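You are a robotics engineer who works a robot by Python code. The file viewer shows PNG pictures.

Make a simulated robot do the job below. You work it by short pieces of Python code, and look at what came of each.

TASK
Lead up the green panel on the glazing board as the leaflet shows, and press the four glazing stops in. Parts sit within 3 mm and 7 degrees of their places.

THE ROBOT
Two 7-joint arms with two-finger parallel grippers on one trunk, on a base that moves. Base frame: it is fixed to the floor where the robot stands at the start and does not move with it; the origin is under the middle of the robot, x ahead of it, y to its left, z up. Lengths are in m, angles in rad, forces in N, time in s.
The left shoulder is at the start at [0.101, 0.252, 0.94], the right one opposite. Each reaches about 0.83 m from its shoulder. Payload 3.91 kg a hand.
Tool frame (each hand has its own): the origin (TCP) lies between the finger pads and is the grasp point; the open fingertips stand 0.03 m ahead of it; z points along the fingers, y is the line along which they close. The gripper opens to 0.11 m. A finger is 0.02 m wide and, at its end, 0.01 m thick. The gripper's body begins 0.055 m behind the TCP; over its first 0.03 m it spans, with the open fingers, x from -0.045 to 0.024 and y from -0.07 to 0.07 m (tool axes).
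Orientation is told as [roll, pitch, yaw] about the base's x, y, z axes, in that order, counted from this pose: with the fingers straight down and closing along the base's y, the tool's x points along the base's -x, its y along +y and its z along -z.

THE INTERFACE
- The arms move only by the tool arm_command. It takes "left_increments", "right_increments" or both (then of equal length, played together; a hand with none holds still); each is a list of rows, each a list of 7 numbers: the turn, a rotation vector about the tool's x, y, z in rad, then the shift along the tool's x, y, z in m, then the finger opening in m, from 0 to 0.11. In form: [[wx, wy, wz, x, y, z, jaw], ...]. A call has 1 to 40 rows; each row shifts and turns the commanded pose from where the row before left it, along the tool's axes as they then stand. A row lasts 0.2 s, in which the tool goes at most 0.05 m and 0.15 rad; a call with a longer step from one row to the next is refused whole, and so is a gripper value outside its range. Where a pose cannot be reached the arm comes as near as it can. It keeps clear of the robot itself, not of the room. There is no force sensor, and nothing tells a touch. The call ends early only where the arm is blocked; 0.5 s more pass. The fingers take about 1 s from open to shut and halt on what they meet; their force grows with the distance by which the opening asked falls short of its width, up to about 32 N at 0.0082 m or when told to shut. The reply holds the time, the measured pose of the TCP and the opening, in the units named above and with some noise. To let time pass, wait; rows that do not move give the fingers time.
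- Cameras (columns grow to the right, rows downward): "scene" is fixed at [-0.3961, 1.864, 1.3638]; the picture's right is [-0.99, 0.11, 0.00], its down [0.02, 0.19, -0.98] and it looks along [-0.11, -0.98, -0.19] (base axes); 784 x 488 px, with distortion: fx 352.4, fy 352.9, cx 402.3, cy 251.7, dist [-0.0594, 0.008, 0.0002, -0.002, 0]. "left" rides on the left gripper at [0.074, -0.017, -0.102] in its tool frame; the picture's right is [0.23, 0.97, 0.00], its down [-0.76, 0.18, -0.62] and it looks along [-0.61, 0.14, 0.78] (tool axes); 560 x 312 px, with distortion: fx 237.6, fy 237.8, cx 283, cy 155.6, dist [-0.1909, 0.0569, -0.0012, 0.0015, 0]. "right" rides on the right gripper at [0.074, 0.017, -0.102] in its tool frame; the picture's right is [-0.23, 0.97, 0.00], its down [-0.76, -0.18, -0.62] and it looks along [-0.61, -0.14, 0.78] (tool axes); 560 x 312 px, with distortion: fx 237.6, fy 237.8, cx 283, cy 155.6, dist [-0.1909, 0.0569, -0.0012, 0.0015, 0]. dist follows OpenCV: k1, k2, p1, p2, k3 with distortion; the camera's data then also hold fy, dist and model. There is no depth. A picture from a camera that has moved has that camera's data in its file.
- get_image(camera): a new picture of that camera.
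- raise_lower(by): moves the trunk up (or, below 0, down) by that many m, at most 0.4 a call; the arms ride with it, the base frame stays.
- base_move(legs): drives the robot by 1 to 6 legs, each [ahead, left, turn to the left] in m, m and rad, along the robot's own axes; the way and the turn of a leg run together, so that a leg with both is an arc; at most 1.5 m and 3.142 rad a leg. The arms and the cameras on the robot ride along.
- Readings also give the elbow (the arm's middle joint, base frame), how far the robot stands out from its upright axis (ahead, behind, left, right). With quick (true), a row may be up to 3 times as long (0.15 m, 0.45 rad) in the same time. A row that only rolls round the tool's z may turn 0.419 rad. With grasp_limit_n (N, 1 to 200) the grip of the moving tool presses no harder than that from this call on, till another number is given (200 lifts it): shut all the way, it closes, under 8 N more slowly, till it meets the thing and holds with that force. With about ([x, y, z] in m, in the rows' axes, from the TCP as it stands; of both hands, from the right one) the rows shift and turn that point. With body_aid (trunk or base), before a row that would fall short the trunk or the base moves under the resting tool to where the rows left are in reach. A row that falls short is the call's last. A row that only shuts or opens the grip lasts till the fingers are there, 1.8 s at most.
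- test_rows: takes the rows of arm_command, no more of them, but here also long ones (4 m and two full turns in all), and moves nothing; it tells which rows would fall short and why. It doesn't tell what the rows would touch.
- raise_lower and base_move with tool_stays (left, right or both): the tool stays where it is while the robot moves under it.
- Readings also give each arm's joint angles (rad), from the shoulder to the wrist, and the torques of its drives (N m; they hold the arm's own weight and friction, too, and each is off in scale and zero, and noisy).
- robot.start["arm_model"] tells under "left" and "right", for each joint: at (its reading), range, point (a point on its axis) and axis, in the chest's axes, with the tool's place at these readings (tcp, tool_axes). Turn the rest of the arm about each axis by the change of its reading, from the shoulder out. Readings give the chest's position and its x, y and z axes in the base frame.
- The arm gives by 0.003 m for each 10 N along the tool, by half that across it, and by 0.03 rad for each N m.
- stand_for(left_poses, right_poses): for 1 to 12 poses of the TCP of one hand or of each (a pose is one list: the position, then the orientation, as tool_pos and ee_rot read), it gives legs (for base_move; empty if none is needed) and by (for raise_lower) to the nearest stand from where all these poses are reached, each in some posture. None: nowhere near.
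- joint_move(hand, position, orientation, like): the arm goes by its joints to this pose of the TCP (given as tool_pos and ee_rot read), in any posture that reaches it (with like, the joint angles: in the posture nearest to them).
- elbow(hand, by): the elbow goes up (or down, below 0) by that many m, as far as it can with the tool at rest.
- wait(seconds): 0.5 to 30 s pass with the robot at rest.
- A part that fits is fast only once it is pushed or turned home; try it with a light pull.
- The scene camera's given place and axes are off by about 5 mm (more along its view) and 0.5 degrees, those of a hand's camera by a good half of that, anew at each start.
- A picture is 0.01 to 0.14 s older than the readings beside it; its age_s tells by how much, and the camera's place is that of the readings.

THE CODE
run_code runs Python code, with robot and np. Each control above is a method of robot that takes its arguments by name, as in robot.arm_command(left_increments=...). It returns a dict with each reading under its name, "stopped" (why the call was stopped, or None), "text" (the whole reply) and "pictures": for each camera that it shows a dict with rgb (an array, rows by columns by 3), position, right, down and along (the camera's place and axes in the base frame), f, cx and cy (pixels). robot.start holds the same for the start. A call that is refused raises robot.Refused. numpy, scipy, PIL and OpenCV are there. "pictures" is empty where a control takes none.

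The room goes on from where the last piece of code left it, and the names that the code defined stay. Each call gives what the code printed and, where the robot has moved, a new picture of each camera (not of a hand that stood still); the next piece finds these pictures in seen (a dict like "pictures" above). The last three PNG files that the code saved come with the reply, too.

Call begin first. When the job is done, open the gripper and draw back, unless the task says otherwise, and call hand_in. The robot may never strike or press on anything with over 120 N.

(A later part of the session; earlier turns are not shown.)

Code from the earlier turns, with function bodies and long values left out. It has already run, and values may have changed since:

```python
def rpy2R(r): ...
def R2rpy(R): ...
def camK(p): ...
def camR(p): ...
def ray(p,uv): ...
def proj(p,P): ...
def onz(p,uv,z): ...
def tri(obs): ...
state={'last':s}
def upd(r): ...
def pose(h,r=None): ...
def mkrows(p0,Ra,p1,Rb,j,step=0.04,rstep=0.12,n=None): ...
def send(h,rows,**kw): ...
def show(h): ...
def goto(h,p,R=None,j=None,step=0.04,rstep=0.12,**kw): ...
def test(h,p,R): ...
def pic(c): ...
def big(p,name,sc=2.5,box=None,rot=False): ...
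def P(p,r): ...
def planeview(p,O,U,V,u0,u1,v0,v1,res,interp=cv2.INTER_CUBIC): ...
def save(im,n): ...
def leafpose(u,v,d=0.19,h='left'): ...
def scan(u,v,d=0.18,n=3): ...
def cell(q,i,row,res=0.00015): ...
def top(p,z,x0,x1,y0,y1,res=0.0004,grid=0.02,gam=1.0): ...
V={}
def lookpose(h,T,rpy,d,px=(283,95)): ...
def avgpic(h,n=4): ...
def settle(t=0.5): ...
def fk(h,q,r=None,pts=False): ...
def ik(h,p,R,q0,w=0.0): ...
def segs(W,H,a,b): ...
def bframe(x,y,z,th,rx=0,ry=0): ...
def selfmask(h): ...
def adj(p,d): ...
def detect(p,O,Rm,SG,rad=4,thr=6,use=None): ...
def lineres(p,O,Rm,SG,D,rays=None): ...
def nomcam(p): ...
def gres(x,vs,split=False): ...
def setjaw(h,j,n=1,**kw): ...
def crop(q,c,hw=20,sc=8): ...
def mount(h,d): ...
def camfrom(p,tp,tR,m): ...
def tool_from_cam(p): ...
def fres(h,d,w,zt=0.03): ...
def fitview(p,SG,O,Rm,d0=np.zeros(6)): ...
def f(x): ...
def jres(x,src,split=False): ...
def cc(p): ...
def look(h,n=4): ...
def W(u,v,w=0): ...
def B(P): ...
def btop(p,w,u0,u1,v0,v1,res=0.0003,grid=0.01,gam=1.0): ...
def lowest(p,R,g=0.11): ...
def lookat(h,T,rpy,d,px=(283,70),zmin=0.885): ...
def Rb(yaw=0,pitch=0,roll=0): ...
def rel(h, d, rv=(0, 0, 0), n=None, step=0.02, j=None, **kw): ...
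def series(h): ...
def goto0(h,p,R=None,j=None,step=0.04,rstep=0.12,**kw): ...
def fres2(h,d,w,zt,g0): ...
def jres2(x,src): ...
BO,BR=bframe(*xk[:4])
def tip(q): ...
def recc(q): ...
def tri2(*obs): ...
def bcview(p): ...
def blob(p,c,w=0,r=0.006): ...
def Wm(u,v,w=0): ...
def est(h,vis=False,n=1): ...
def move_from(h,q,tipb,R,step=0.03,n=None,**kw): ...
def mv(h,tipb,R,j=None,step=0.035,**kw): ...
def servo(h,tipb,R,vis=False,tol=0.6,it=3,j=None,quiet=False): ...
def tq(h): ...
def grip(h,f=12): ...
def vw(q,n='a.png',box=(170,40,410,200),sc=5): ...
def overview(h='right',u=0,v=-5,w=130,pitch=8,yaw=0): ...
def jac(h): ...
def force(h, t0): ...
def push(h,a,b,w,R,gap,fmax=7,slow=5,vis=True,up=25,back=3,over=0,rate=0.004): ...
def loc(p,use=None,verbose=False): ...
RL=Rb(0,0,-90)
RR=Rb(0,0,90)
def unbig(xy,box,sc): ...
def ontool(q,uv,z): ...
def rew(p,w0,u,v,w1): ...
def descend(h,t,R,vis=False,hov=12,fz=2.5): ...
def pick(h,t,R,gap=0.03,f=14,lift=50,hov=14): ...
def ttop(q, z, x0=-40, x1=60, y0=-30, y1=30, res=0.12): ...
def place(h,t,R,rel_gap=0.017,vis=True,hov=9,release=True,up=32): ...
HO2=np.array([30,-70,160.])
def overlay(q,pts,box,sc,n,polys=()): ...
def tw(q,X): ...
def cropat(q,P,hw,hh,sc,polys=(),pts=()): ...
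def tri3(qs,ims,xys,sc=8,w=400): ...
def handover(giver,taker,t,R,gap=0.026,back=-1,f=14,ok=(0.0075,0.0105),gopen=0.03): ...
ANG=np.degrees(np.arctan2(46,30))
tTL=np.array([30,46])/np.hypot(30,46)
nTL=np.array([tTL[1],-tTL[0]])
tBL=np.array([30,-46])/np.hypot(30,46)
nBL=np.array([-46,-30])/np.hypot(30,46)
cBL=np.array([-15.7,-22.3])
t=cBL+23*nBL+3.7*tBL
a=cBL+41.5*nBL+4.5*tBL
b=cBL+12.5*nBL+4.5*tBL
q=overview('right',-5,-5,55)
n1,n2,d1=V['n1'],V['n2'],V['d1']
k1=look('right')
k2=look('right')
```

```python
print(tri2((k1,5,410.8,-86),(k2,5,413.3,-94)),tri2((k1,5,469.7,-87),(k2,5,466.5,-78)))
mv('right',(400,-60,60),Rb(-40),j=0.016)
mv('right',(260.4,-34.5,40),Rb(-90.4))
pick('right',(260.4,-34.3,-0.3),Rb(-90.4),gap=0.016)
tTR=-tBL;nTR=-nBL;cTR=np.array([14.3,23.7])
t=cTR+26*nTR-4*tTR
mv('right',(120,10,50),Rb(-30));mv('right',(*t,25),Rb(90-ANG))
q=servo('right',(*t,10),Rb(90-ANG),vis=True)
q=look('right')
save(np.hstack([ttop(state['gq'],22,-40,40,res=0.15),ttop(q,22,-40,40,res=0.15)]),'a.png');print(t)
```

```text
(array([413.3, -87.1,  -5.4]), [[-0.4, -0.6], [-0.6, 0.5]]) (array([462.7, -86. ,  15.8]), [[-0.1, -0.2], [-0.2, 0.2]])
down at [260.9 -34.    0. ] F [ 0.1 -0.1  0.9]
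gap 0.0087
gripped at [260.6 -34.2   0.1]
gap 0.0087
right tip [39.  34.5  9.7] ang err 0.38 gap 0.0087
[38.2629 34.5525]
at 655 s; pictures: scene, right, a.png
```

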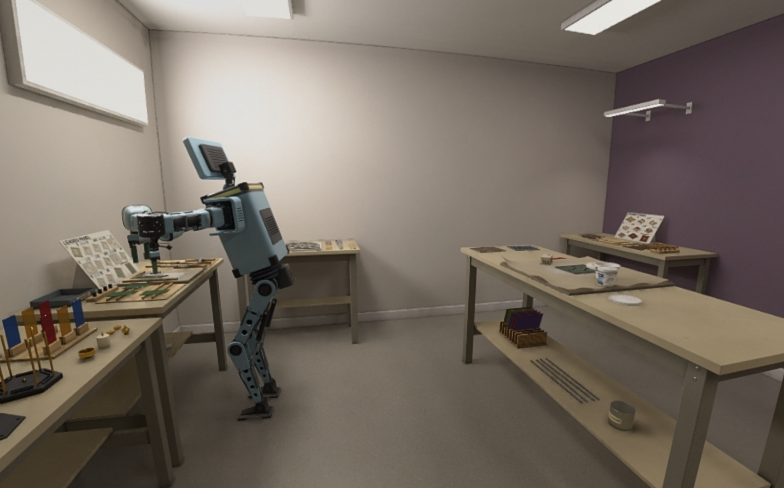

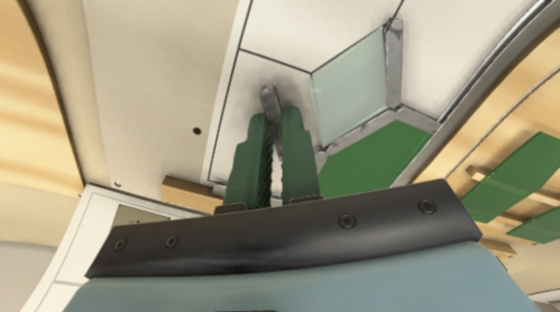

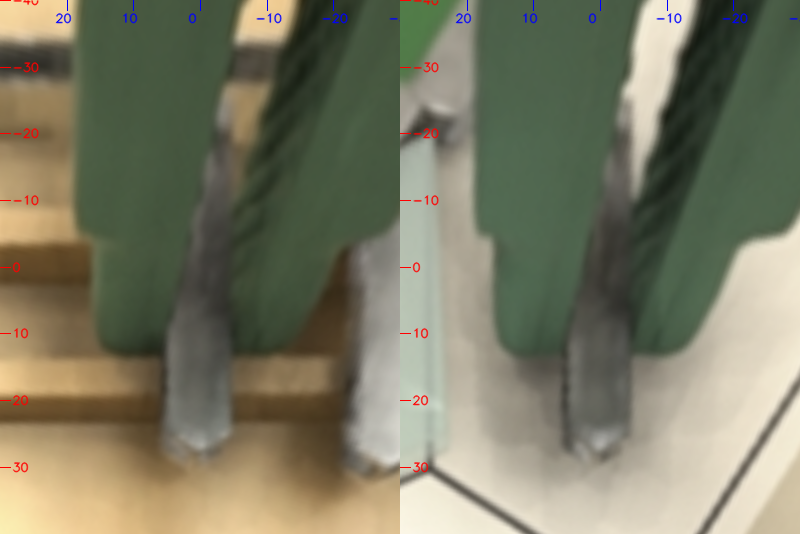

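```python
t=cTR+26*nTR-3.5*tTR
place('right',(*t,0.2),Rb(90-ANG))
a=cTR+46*nTR-3.5*tTR;b=cTR+18*nTR-3.5*tTR
mv('right',(*a,40),Rb(-ANG),j=0.012)
q=push('right',a,b,0.4,Rb(-ANG),0.012,fmax=2.0,slow=3)
print((tip(q)[:2]-cTR)@nTR)
mv('right',(-0.7,0.7,35),Rb(90-ANG),j=0.075);settle()
q=est('right',True,3)
save(btop(q,0.007,-0.06,0.06,-0.07,0.07,0.00016),'a.png')
```

```text
right tip [37.5 34.7  9.1] ang err 0.31 gap 0.0087
[38.5 34.6  3.1] [-0.4  0.7 -0.5]
[37.4 35.7 -0.1] [-0.   0.1  0.5]
right tip [54.6 46.5  0.3] ang err 0.57 gap 0.0116
   [42.5 37.   1.9] [ 0.3  0.4 -0.8]
   [33.6 32.4  0.8] [-0.1  0.5 -1.5]
   [32.6 31.1  0.2] [-0.2  0.7 -0.1]
   [31.6 31.6  0.1] [-0.2  0.5 -0.2]
   [29.9 30.6  0.3] [-0.4  0.1 -0.2]
16.86349563610242
at 675 s; pictures: scene, right, a.png
```

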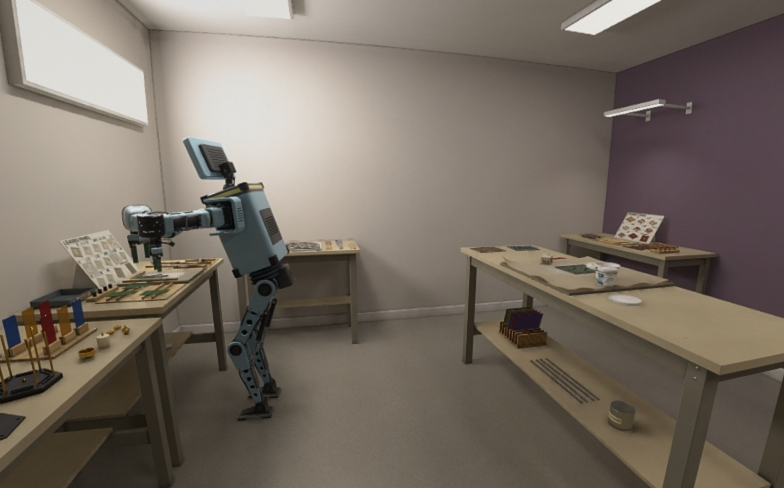

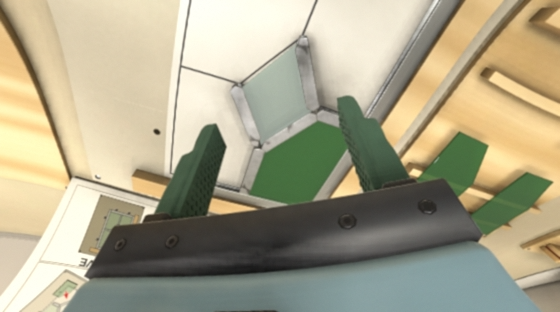

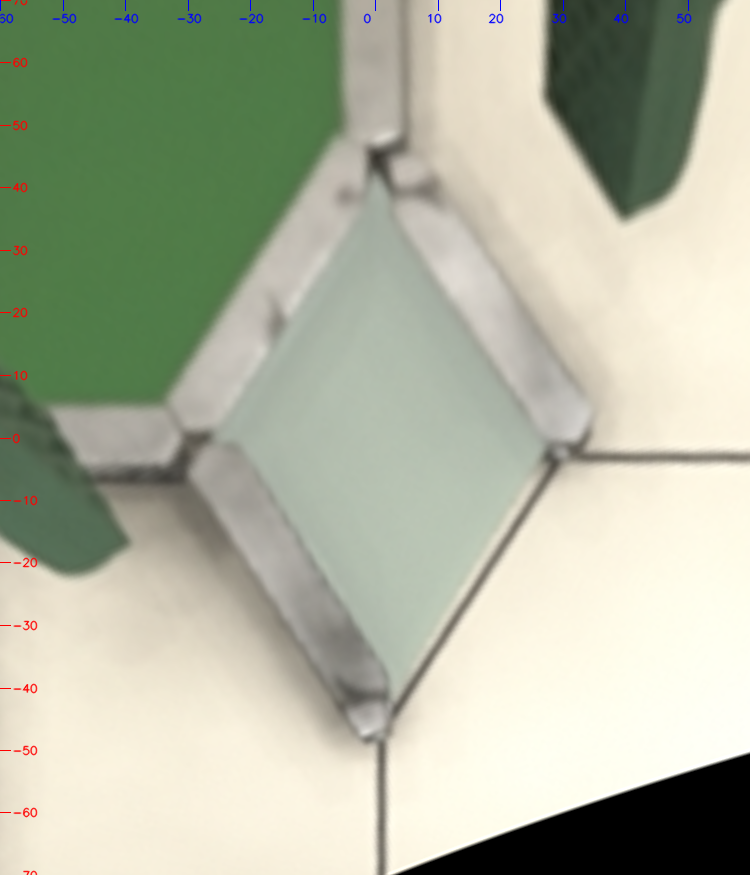

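```python
Rq=Rb(90-ANG);cc0=np.array([-0.7,0.7])-2*tTR
setjaw('right',0.074)
q=descend('right',(*cc0,0.8),Rq,vis=True)
t0=tq('right');grip('right',5);q=est('right',True,3);print(tip(q),force('right',t0))
ia=btop(q,0.007,-0.05,0.05,-0.06,0.06,0.00016)
for i in range(5):
    tg=cc0+tTR*(i+1)*1.0
    move_from('right',q,(*tg,0.8),Rq,0.002);q=est('right',True,3);F=force('right',t0);print(tip(q).round(1),((tip(q)[:2]-cc0)@tTR).round(1),F,state['last']['right_finger_gap'])
    if F[:2]@tTR>3:break
ib=btop(q,0.007,-0.05,0.05,-0.06,0.06,0.00016);save(np.hstack([ia,ib]),'a.png')
```

```text
down at [ 1.  -0.5  0.5] F [-0.3  0.4 -1.4]
gap 0.0573
[ 0.9304 -0.542   1.3007] [ 0.2 -0.2 -1.5]
[ 0.7 -0.5  1.2] 0.3 [-1.7  1.3 -6.2] 0.0573
[ 0.2 -0.   1.2] 0.9 [-2.7  1.1 -5.3] 0.0573
[-1.1  1.2  0.4] 2.6 [-3.3  2.2 -7.1] 0.0581
at 692 s; pictures: scene, right, a.png
```

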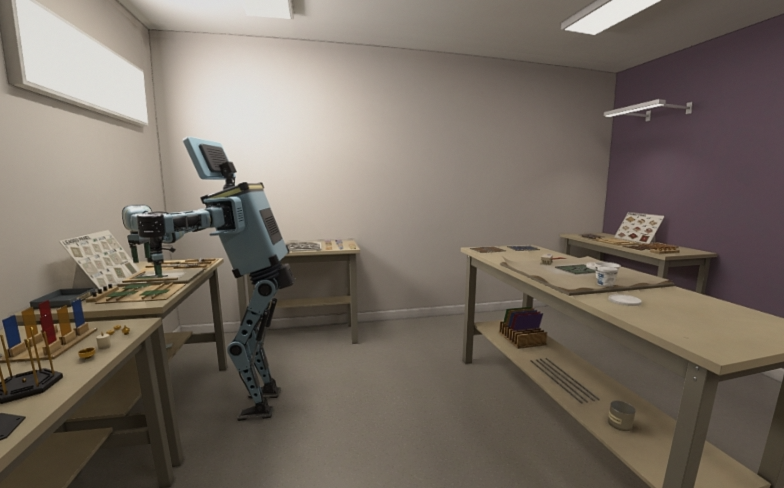

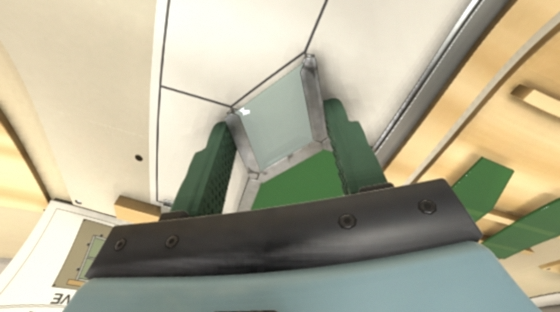

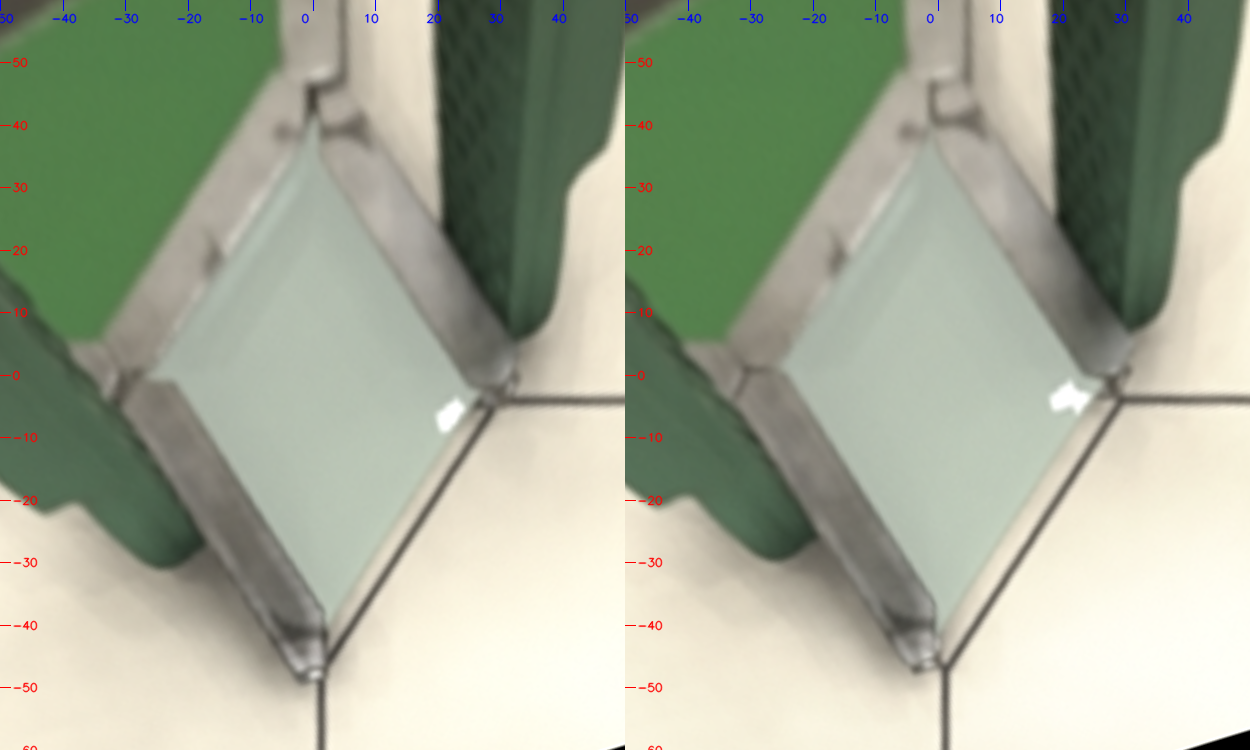

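```python
setjaw('right',0.07);rel('right',[0,0,0.012],step=0.006);rel('right',[0,0,0.04])
mv('right',(300,-80,70),Rb(-60),j=0.024)
RK=Rb(-89.3,-22.8);print(RK[:,2]@BR)
mv('right',(428.4,-86.7,40),RK)
pick('right',(428.4,-86.7,-7.3),RK,gap=0.024)
mv('right',(240,-70,140),Rb(0))
mv('right',HO2+[40,0,0],RR,step=0.03);qr=servo('right',HO2,RR)
mv('left',HO2+[-70,60,0],RL,j=0.05)
mv('left',HO2+[-25,55,0],RL);settle();qa=look('left')
mv('left',HO2+[-25,-15,0],RL);settle();qb=look('left')
servo('left',HO2+[-25,24,0],RL);ql=look('left');qr=look('right')
Pc=tw(qr,[-14,0,29])[0];qs=(qa,ql,qb)
DL=np.array([(27.2,0),(24.7,4.5),(-20,4.5),(-27.2,0),(-25.9,-4.5),(24.7,-4.5)])
ims=[cropat(q,Pc,25,50,8,polys=[tw(qr,np.c_[DL+[-14.5,0],np.full(6,29)])]) for q in qs]
save(np.hstack([i[0] for i in ims]),'a.png')
```

```text
[ 0.3875  0.0047 -0.9219]
down at [427.5 -87.6  -6.6] F [ 0.2 -0.4  0.1]
gap 0.0088
gripped at [427.4 -87.7  -6.7]
gap 0.0088
right tip [ 29.  -69.7 160.3] ang err 0.25 gap 0.0087
left tip [  7.2 -46.5 160.3] ang err 0.35 gap 0.0495
at 728 s; pictures: scene, right, left, a.png
```

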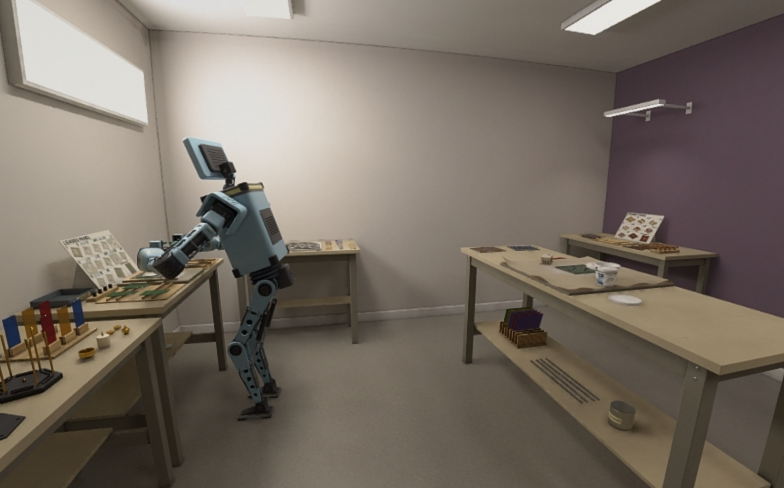

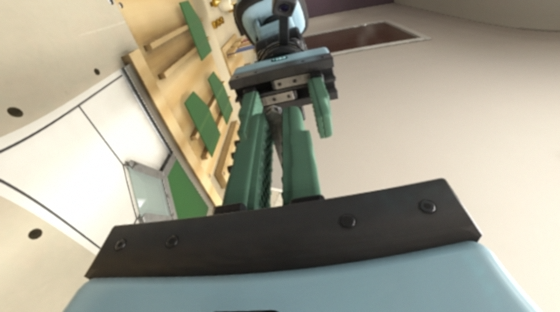

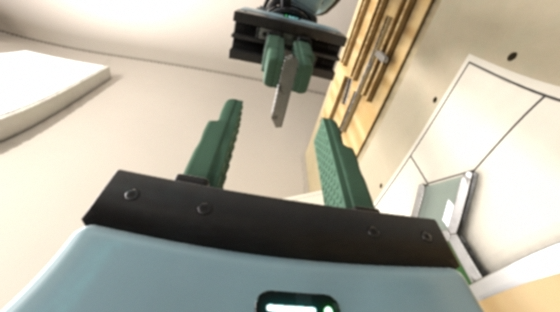

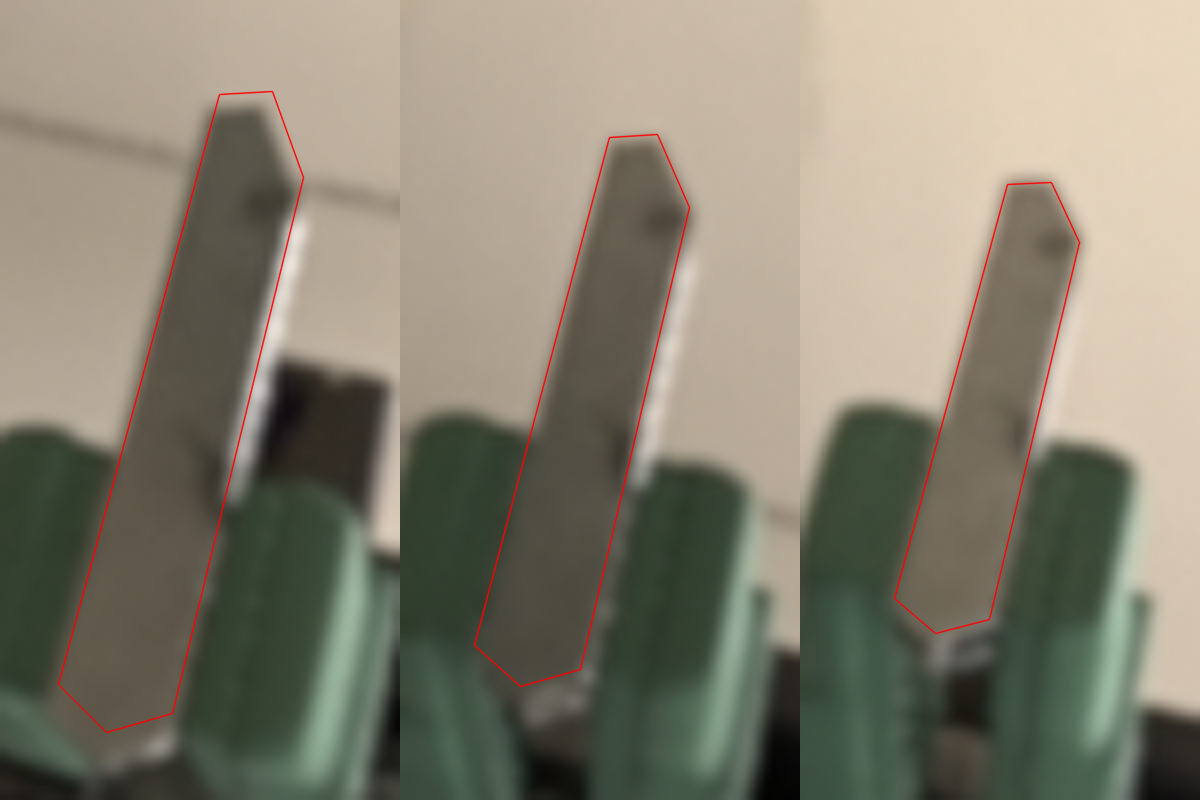

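```python
for n,xy in (('far tip',[(262,106),(657,141),(1047,180)]),('far sh',[(208,108),(608,143),(1005,182)]),('near tip',[(95,770),(520,712),(935,645)]),('finger',[(40,425),(455,412),(870,403)])):
    X,e=tri3(qs,ims,xy);print(n,B(X)*1000,(X-qr['tp'])@qr['tR']*1000,e)
print(tip(qr),tip(ql))
```

```text
far tip [ 24.7016 -31.2486 160.2414] [-38.3113   0.1821  33.4621] [array([-0.3, -0.1]), array([0.5, 0.2]), array([-0.2, -0. ])]
far sh [ 24.822  -32.4171 155.844 ] [-37.1274  -4.2112  33.3448] [array([-0.4, -0.1]), array([0.4, 0.1]), array([-0.,  0.])]
near tip [ 25.1803 -85.344  160.5452] [15.7837  0.6737 33.1151] [array([-0.5, -0.1]), array([0.4, 0.1]), array([0., 0.])]
finger [ 26.1752 -61.3291 148.8446] [ -8.1879 -11.1103  32.0623] [array([0.2, 0.1]), array([ 0.3, -0.1]), array([-0.4, -0. ])]
[ 29.257  -69.5481 159.9265] [  7.1852 -46.5142 160.3247]
at 728 s; pictures: none, as the robot has not moved
```

```python
ok=handover('right','left',(37.7,-45.5,160),RL)
ql=look('left');save(ttop(ql,21,-40,60,res=0.15),'a.png')
if ok:
    mv('right',(300,-60,140),Rb(0),j=0.05)
    mv('left',(20,-50,110),Rb(0),step=0.03)
    mv('left',(20,-40,70),Rb(-110));mv('left',(35,-35,50),Rb(ANG-270));show('left')
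```

```text
left tip [ 38.5 -45.5 159.9] ang err 0.47 gap 0.0261
gap 0.009
F [ 0.1  0.2 -1.7]
gap after 0.009
left [ 0.6989 -0.1922  0.9368] [  0.2   0.  153.4] gap 0.009 q [1.915, 0.22, -1.847, 1.63, 1.581, -1.299, -2.204]
at 750 s; pictures: scene, right, left, a.png
```

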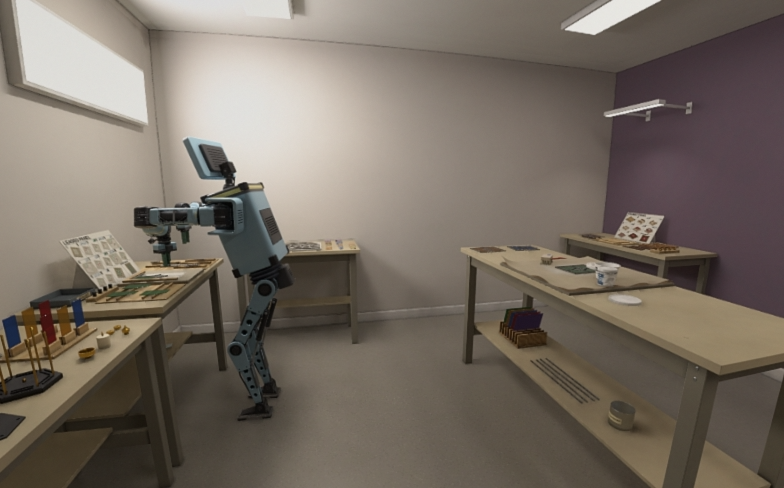

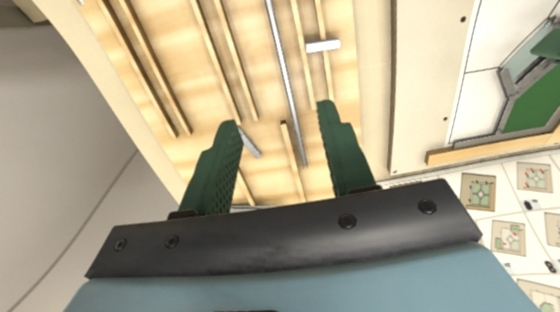

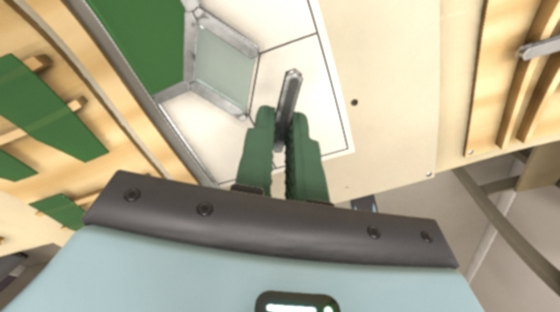

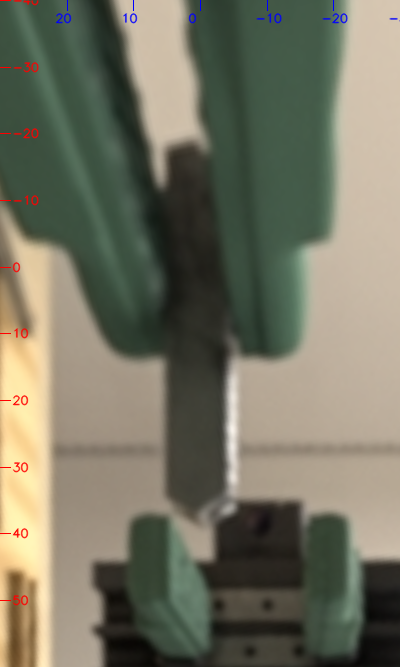

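```python
tBR=-tTL;nBR=nTL;cBR=np.array([14,-21.8])
t=cBR+24*nBR+10.3*tBR
place('left',(*t,0.2),Rb(ANG-270))
p=cBR+44*nBR
mv('left',(*p,45),Rb(ANG-180),j=0.015);settle();show('left')
q=est('left',True,3);im=btop(q,0.007,-0.04,0.07,-0.075,0.03,0.00014);save(im,'a.png')
```

```text
left tip [ 28.7 -43.7  10.3] ang err 0.18 gap 0.009
[ 28.2 -42.9   4.2] [ 0.  -0.2  0.4]
[ 27.9 -44.    1.8] [ 0.5  0.7 -1.3]
[ 29.  -44.3   0.3] [ 0.3 -0.  -1.2]
left [ 0.6901 -0.2108  0.9315] [  -0.2    0.  -116.8] gap 0.0152 q [1.908, 0.162, -1.85, 1.607, 1.581, -1.299, -0.602]
at 761 s; pictures: scene, left, a.png
```

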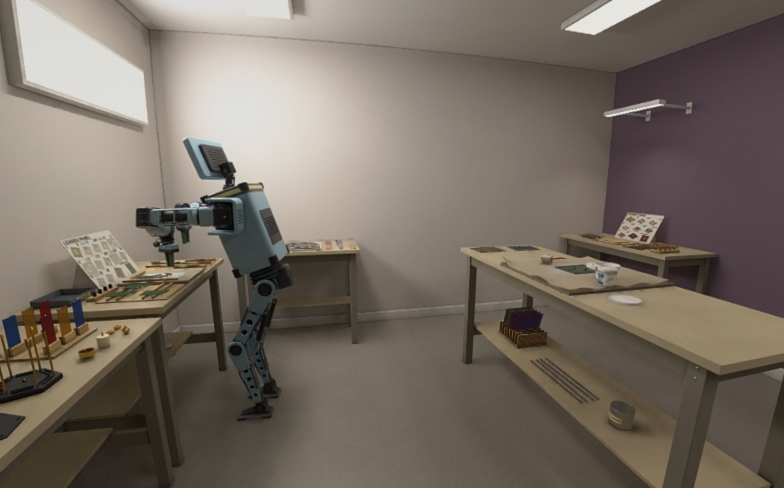

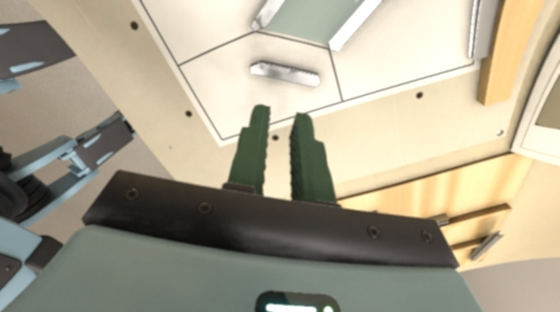

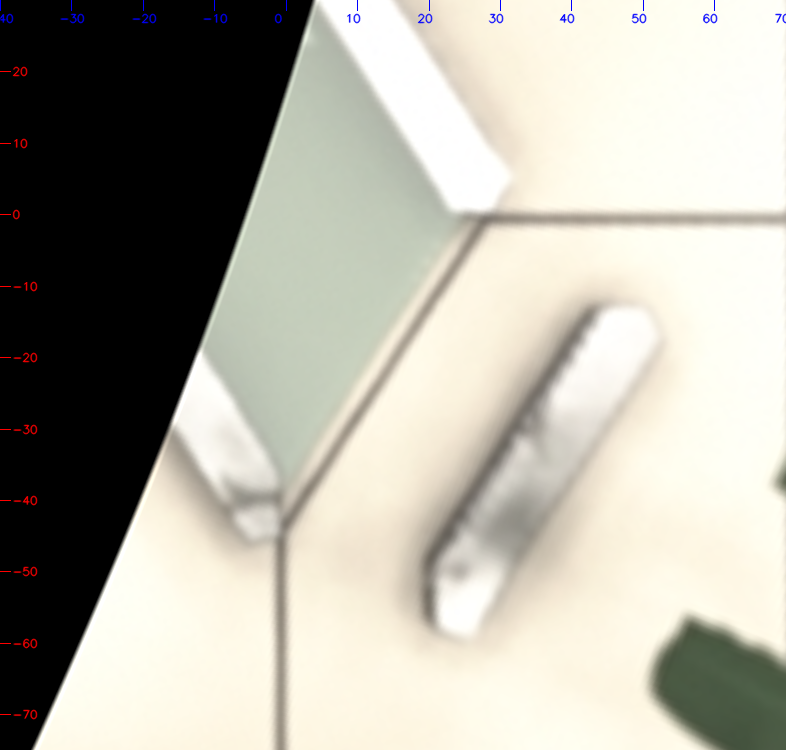

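```python
cBR=np.array([13.9,-22.3])
q=push('left',cBR+45*nBR,cBR+12.5*nBR,0.4,Rb(ANG-180),0.015,fmax=3,slow=7)
print((tip(q)[:2]-cBR)@nBR)
mv('left',(0,-20,70),Rb(-60))
q=overview('left',5,-5,55)
save(btop(q,0.007,-0.07,0.06,-0.07,0.08,0.00016),'a.png')
```

```text
left tip [ 50.9 -46.    0.7] ang err 0.40 gap 0.0152
   [ 38.3 -38.    0.1] [-0.   0.2 -0.7]
   [ 30.6 -33.3   1.1] [-0.3 -0.   1.3]
   [ 28.8 -31.8   0.1] [-0.1  0.2 -1.2]
   [ 27.7 -30.6   0.1] [-0.3 -0.1  0.6]
   [ 26.2 -31.1   1.1] [-0.3 -0.3  0.8]
   [ 25.6 -29.6   1.3] [-1.1  1.   0.1]
   [ 25.5 -29.6   0.9] [-2.   1.1 -0.6]
   [ 24.8 -30.    0.1] [-3.7  3.8 -2.3]
13.29647613973351
loc n 44 holes 0 res 0.047 shift mm [ 0.04 -0.04  0.13]
at 776 s; pictures: scene, left, a.png
```

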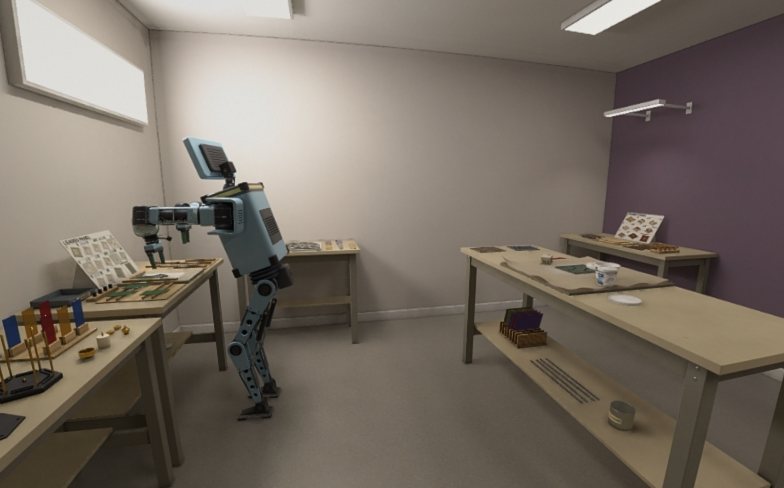

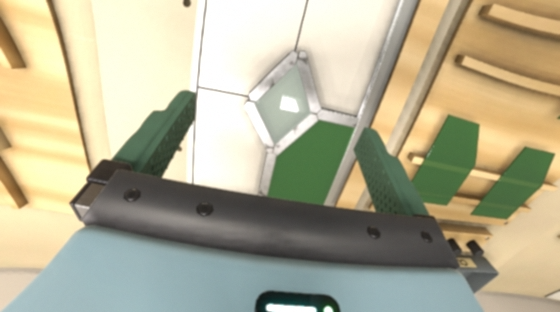

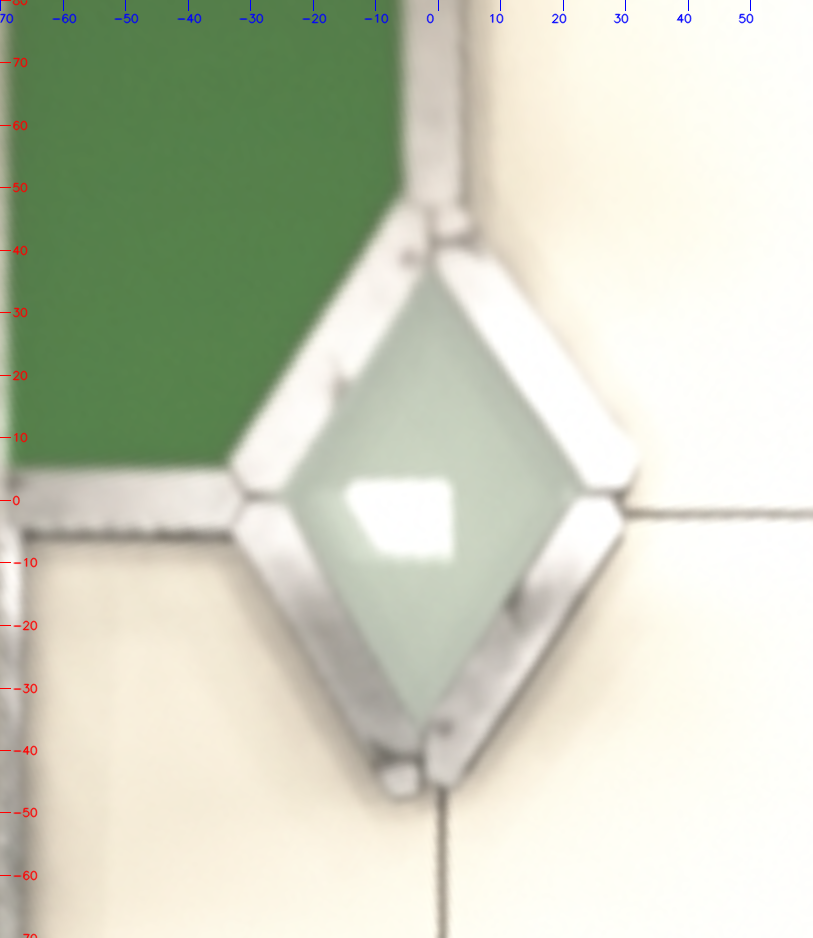

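```python
mv('left',(-198.5,30,60),Rb(0),j=0.09);settle()
q=look('left');ia=btop(q,0.001,-0.25,-0.145,-0.04,0.095,0.00025)
pick('left',(-198.5,45,-3),Rb(0),gap=0.088,f=12,lift=50)
ib=ttop(state['gq'],25,-50,85,-50,50,res=0.25)
save(np.hstack([ia[:540],ib[:540]]),'a.png')
mv('left',(0,55,50),Rb(0));mv('left',(63,62,30),Rb(0))
q=servo('left',(63,62,14),Rb(0),vis=True)
```

```text
down at [-197.8   45.9   -3. ] F [-0.6 -0.2 -0.1]
gap 0.0717
gripped at [-197.8   45.9   -3. ]
gap 0.0717
no loc
no loc
no loc
no loc
left tip [62.5 62.4 15. ] ang err 0.50 gap 0.0717
at 792 s; pictures: scene, left, a.png
```

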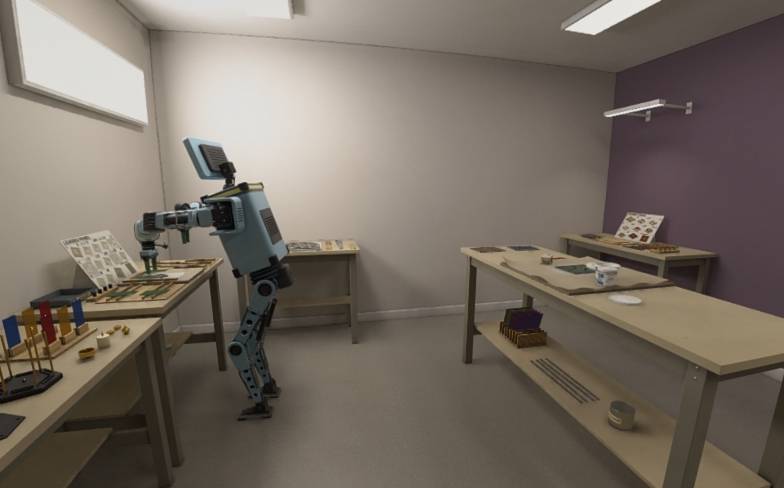

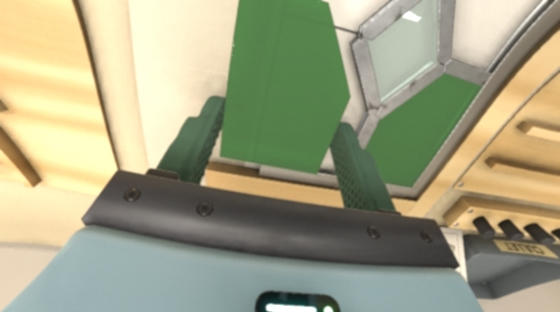

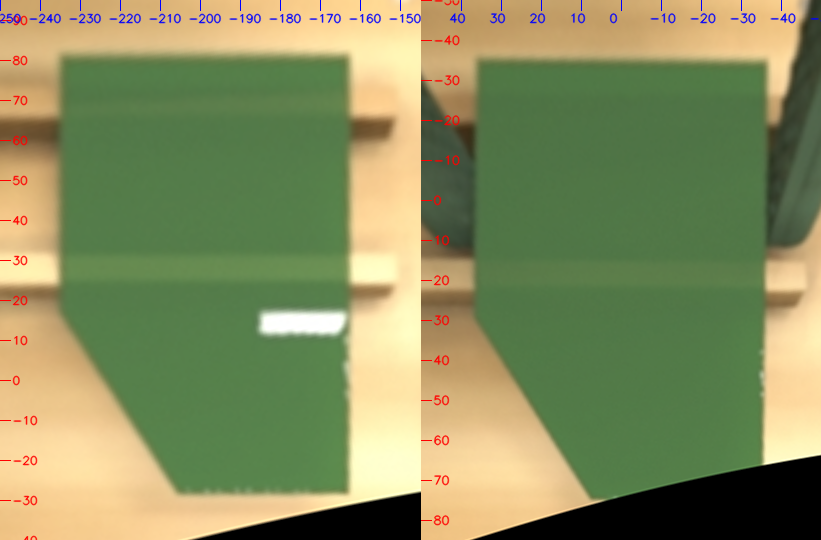

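```python
def est(h,vis=False,n=1):
    q=look(h,n if not vis else max(n,2))
    if vis:
        l=loc(q)
        if l is not None and l['res']<0.2: return l
    return q
USE=[0,5];HUSE=[0,1,2]
place('left',(63,64,0.1),Rb(0),rel_gap=0.08,vis=False,hov=12)
mv('left',(69,-28,35),Rb(0),j=0.005);settle(1)
q=push('left',(69,-26),(69,-7.2),0.3,Rb(0),0.005,fmax=3.5,slow=8)
q=overview('left',45,25,60)
save(btop(q,0.004,-0.02,0.12,-0.03,0.125,0.0002),'a.png')
```

```text
left tip [63.4 64.4 12.7] ang err 0.37 gap 0.0717
[62.4 64.2  2.2] [ 0.1 -0.7  1.3]
[64.2 62.3  0.3] [-0.4 -0.3  0.6]
left tip [ 69.5 -26.5   0.1] ang err 0.24 gap 0.0057
   [ 69.  -15.1   1.5] [ 1.   0.2 -0.3]
   [ 68.2 -13.4   0.3] [ 0.9  0.3 -0.9]
   [ 69.2 -12.    0.2] [ 1.5  1.8 -2.6]
   [ 69.2 -11.3   0.2] [ 0.4  3.  -3.6]
   [68.8 -9.3  0.2] [ 0.4  1.2 -2.7]
   [68.5 -7.6  0.2] [ 0.4  1.8 -3.9]
   [68.5 -7.5  0.1] [ 1.4  2.5 -3.6]
   [68.5 -7.6  0.1] [ 1.3  2.3 -2.9]
   [68.7 -7.4  0.3] [ 1.2  4.2 -1.3]
at 813 s; pictures: scene, left, a.png
```

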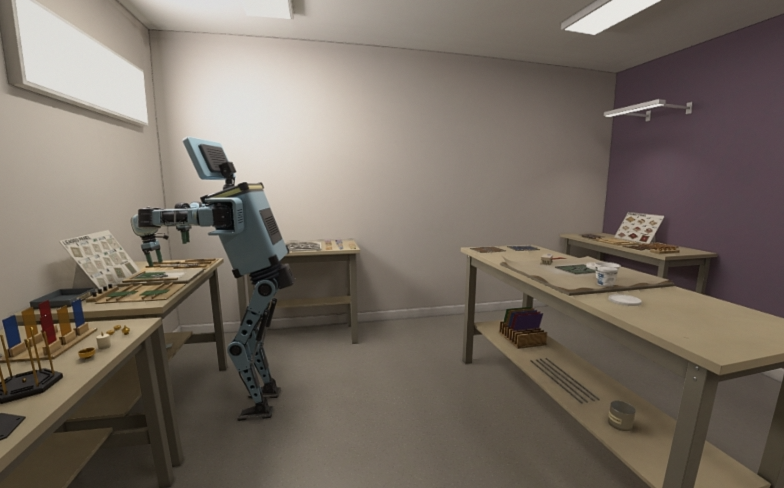

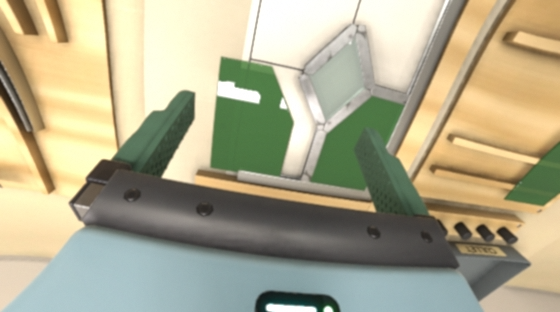

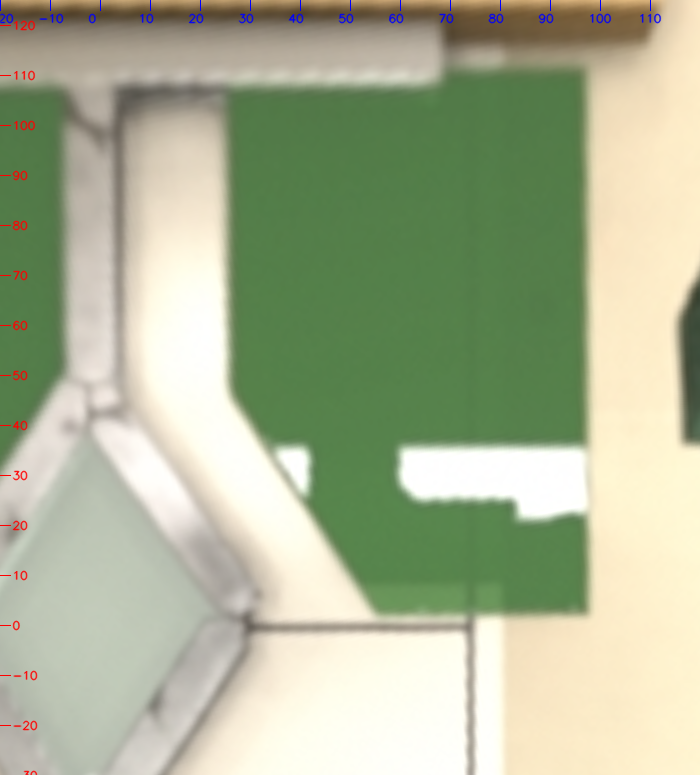

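```python
mv('left',(115,55,45),Rb(-90),j=0.066)
q=push('left',(114,55),(82,55),0.3,Rb(-90),0.066,fmax=4,slow=9)
mv('left',(50,20,70),Rb(-40))
q=overview('left',35,-5,85)
save(btop(q,0.004,-0.05,0.10,-0.06,0.125,0.0002),'a.png')
```

```text
left tip [113.7  55.5   0.2] ang err 0.30 gap 0.0659
   [99.2 54.6  2. ] [-0.6  0.1  1.6]
   [90.4 54.  -0.2] [0.8 0.4 0.6]
   [89.  55.3  0. ] [-0.   0.1  1.8]
   [87.6 55.8  0.8] [-0.1  0.1  1.8]
   [87.2 54.9  0. ] [-1.4 -1.9  0.6]
   [86.  54.3  0.4] [-1.7 -1.1 -0.9]
   [83.5 54.4 -0.1] [-0.9 -0.5  1.8]
   [81.9 55.1  0.3] [-1.5  1.6  1.6]
loc n 10 holes 1 res 0.030 shift mm [0.68 0.41 0.09]
at 831 s; pictures: scene, left, a.png
```

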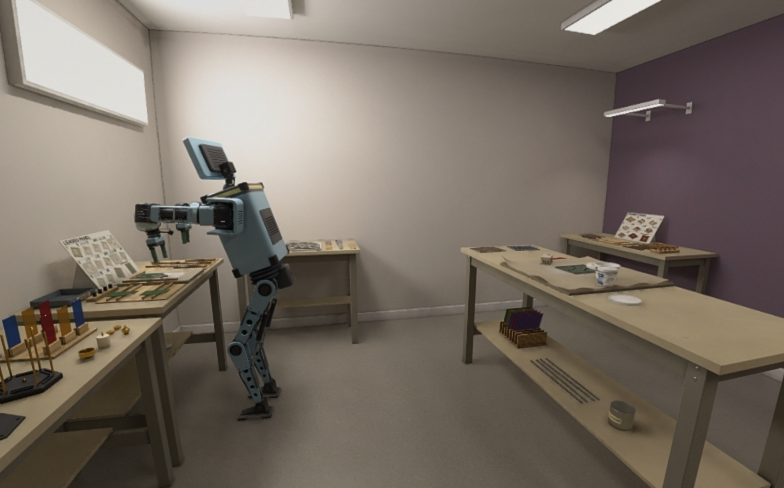

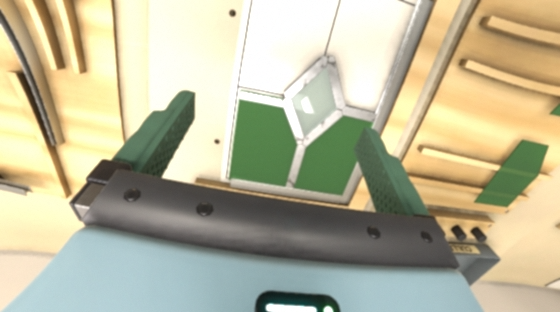

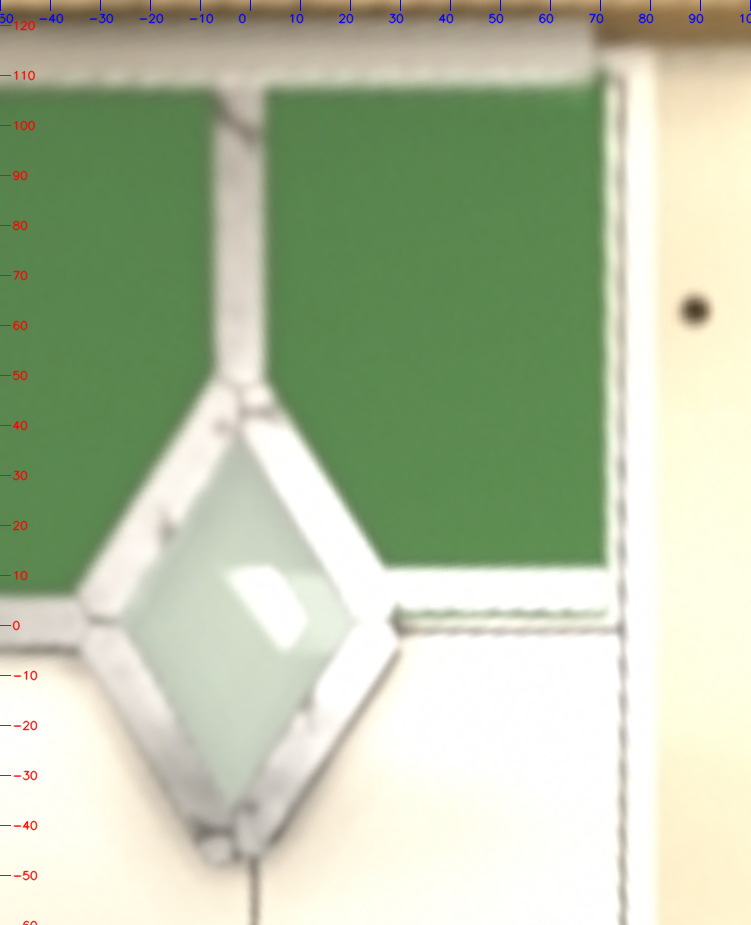

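```python
mv('left',(-331,-110,70),Rb(0),j=0.09);settle();show('left')
q=look('left');ia=btop(q,0.001,-0.385,-0.28,-0.175,-0.04,0.00025)
pick('left',(-331,-101,-3),Rb(0),gap=0.088,f=12,lift=55)
ib=ttop(state['gq'],25,-60,75,-50,50,res=0.25)
save(np.hstack([ia[:540],ib[:540]]),'a.png')
mv('left',(-180,-110,70),Rb(-60),step=0.03);mv('left',(-60,-115,60),Rb(-150),step=0.03);mv('left',(-15,-119,30),Rb(-180))
q=servo('left',(-15,-119,14),Rb(-180),vis=True);show('left')
q=est('left',True);save(btop(q,0.018,-0.1,0.06,-0.19,-0.02,0.0003),'b.png')
```

```text
left [0.5838 0.1608 0.9586] [ 0.3 -0.3  6.2] gap 0.0906 q [2.065, 1.405, -1.99, 2.285, 1.431, -1.374, 0.993]
down at [-331.3 -100.7   -3.3] F [ 0.1 -0.4 -0.1]
gap 0.0721
gripped at [-330.8 -100.1   -2.8]
gap 0.0721
left tip [ -15.1 -118.8   15. ] ang err 0.19 gap 0.0721
left [ 0.6113 -0.1526  0.9037] [   0.1   -0.1 -173.6] gap 0.0721 q [1.948, 0.326, -1.991, 2.002, 1.445, -1.18, -1.346]
at 854 s; pictures: scene, left, a.png, b.png
```

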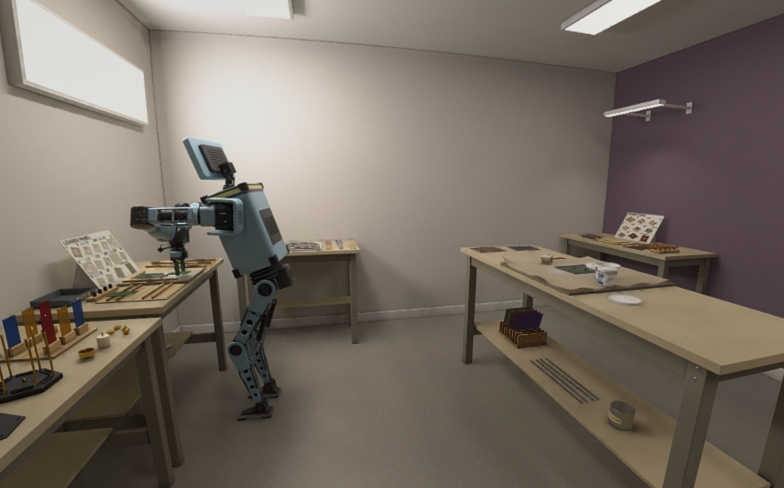

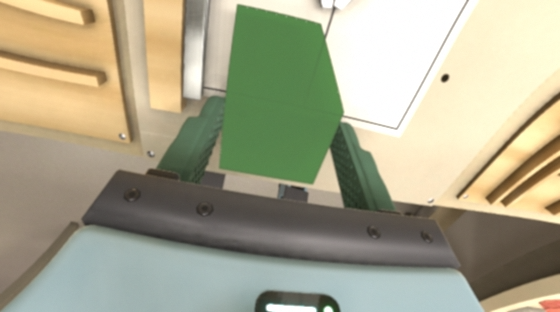

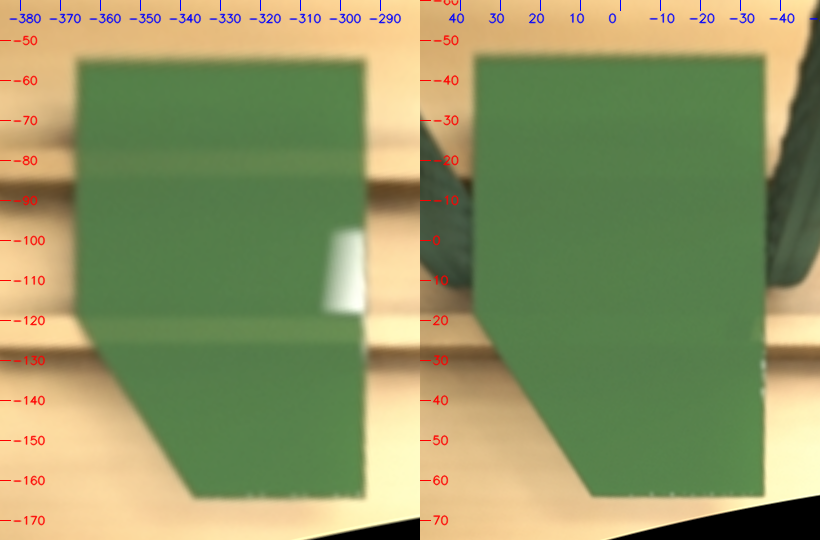

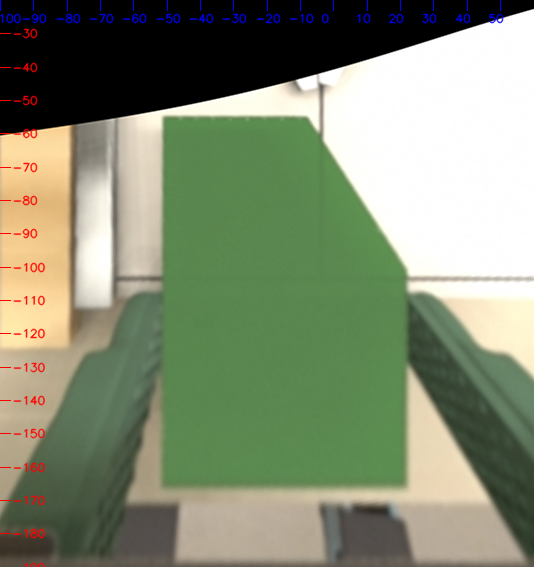

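```python
USE=[];HUSE=[1,2,3]
place('left',(-15,-119,0.1),Rb(-180),rel_gap=0.078,hov=12)
mv('left',(38,-126,35),Rb(-90),j=0.028);settle(0.6)
q=push('left',(37,-126),(15.5,-126),0.3,Rb(-90),0.028,fmax=3,slow=1)
mv('left',(-32,-180,35),Rb(0),j=0.045);settle(0.6)
q=est('left',True,3);save(btop(q,0.003,-0.1,0.06,-0.19,-0.02,0.0003),'a.png')
```

```text
left tip [ -14.6 -119.1   12.6] ang err 0.60 gap 0.0721
[ -13.9 -118.9    3.1] [ 0.1 -0.8  0.5]
[ -14.7 -119.     1.2] [-0.2 -0.9  2.5]
[ -15.8 -118.6    0.8] [ 0.5 -0.7 -0.7]
[ -15.3 -119.1    0.4] [ 0.3 -1.1  0.3]
left tip [  36.6 -125.9    0.2] ang err 0.15 gap 0.028
   [  21.4 -126.3    1. ] [-0.7 -0.3  1.2]
   [  18.4 -125.4    0. ] [-0.7 -0.6 -0.9]
   [  15.8 -125.9    0.7] [-0.8 -0.5  0.3]
at 876 s; pictures: scene, left, a.png
```

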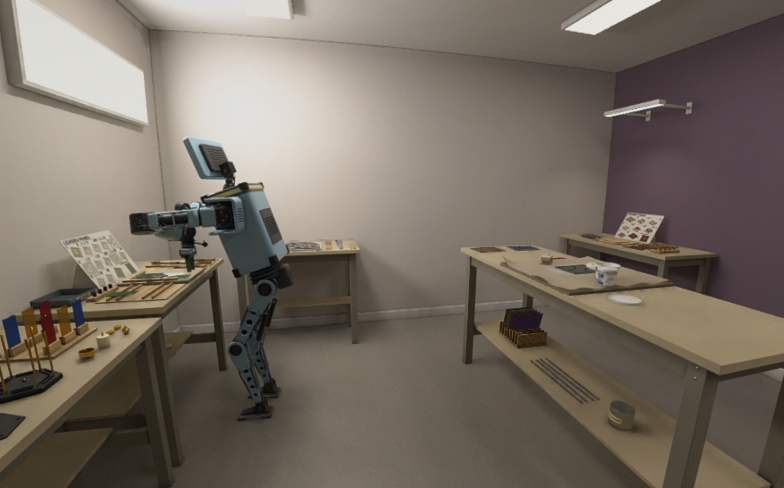

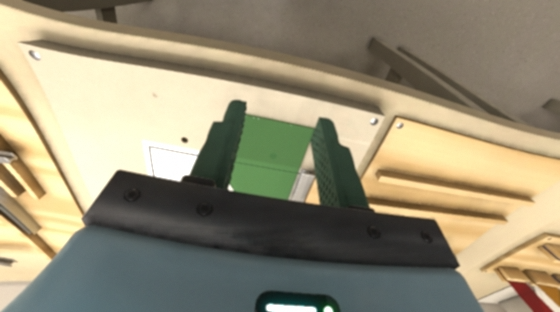

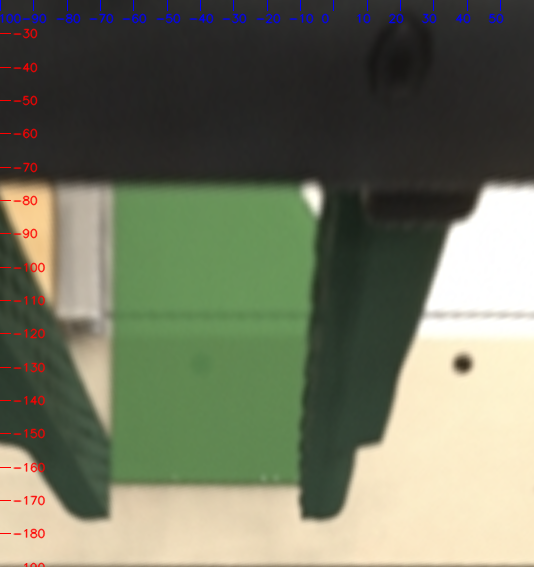

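```python
q=push('left',(-32,-180),(-32,-151.5),0.3,Rb(0),0.04,fmax=3,slow=1)
mv('left',(22,-102,35),Rb(-90),j=0.026);settle(0.6)
q=push('left',(22,-102),(8,-102),0.3,Rb(-90),0.026,fmax=3,slow=6)
mv('left',(0,-90,70),Rb(-90),j=0.11);settle()
q=est('left',True,3);save(btop(q,0.003,-0.1,0.06,-0.16,0.02,0.00025),'a.png')
```

```text
left tip [ -31.9 -180.7    1.6] ang err 0.11 gap 0.0397
   [ -31.7 -167.     0.3] [0.4 0.2 0.9]
   [ -32.1 -152.9   -0.2] [ 0.4  1.6 -0.6]
   [ -31.9 -151.6   -0.4] [-0.3  1.6 -1.4]
left tip [  22.  -102.2    0.3] ang err 0.11 gap 0.0259
   [  13.  -101.2    0.3] [-0.2 -0.   0.4]
   [  12.5 -101.4    1.4] [-0.5 -0.1  1. ]
   [  10.7 -102.7   -0. ] [-0.3  0.2  0.6]
   [   7.3 -102.2   -0.2] [-0.4  0.2  0.4]
at 898 s; pictures: scene, left, a.png
```

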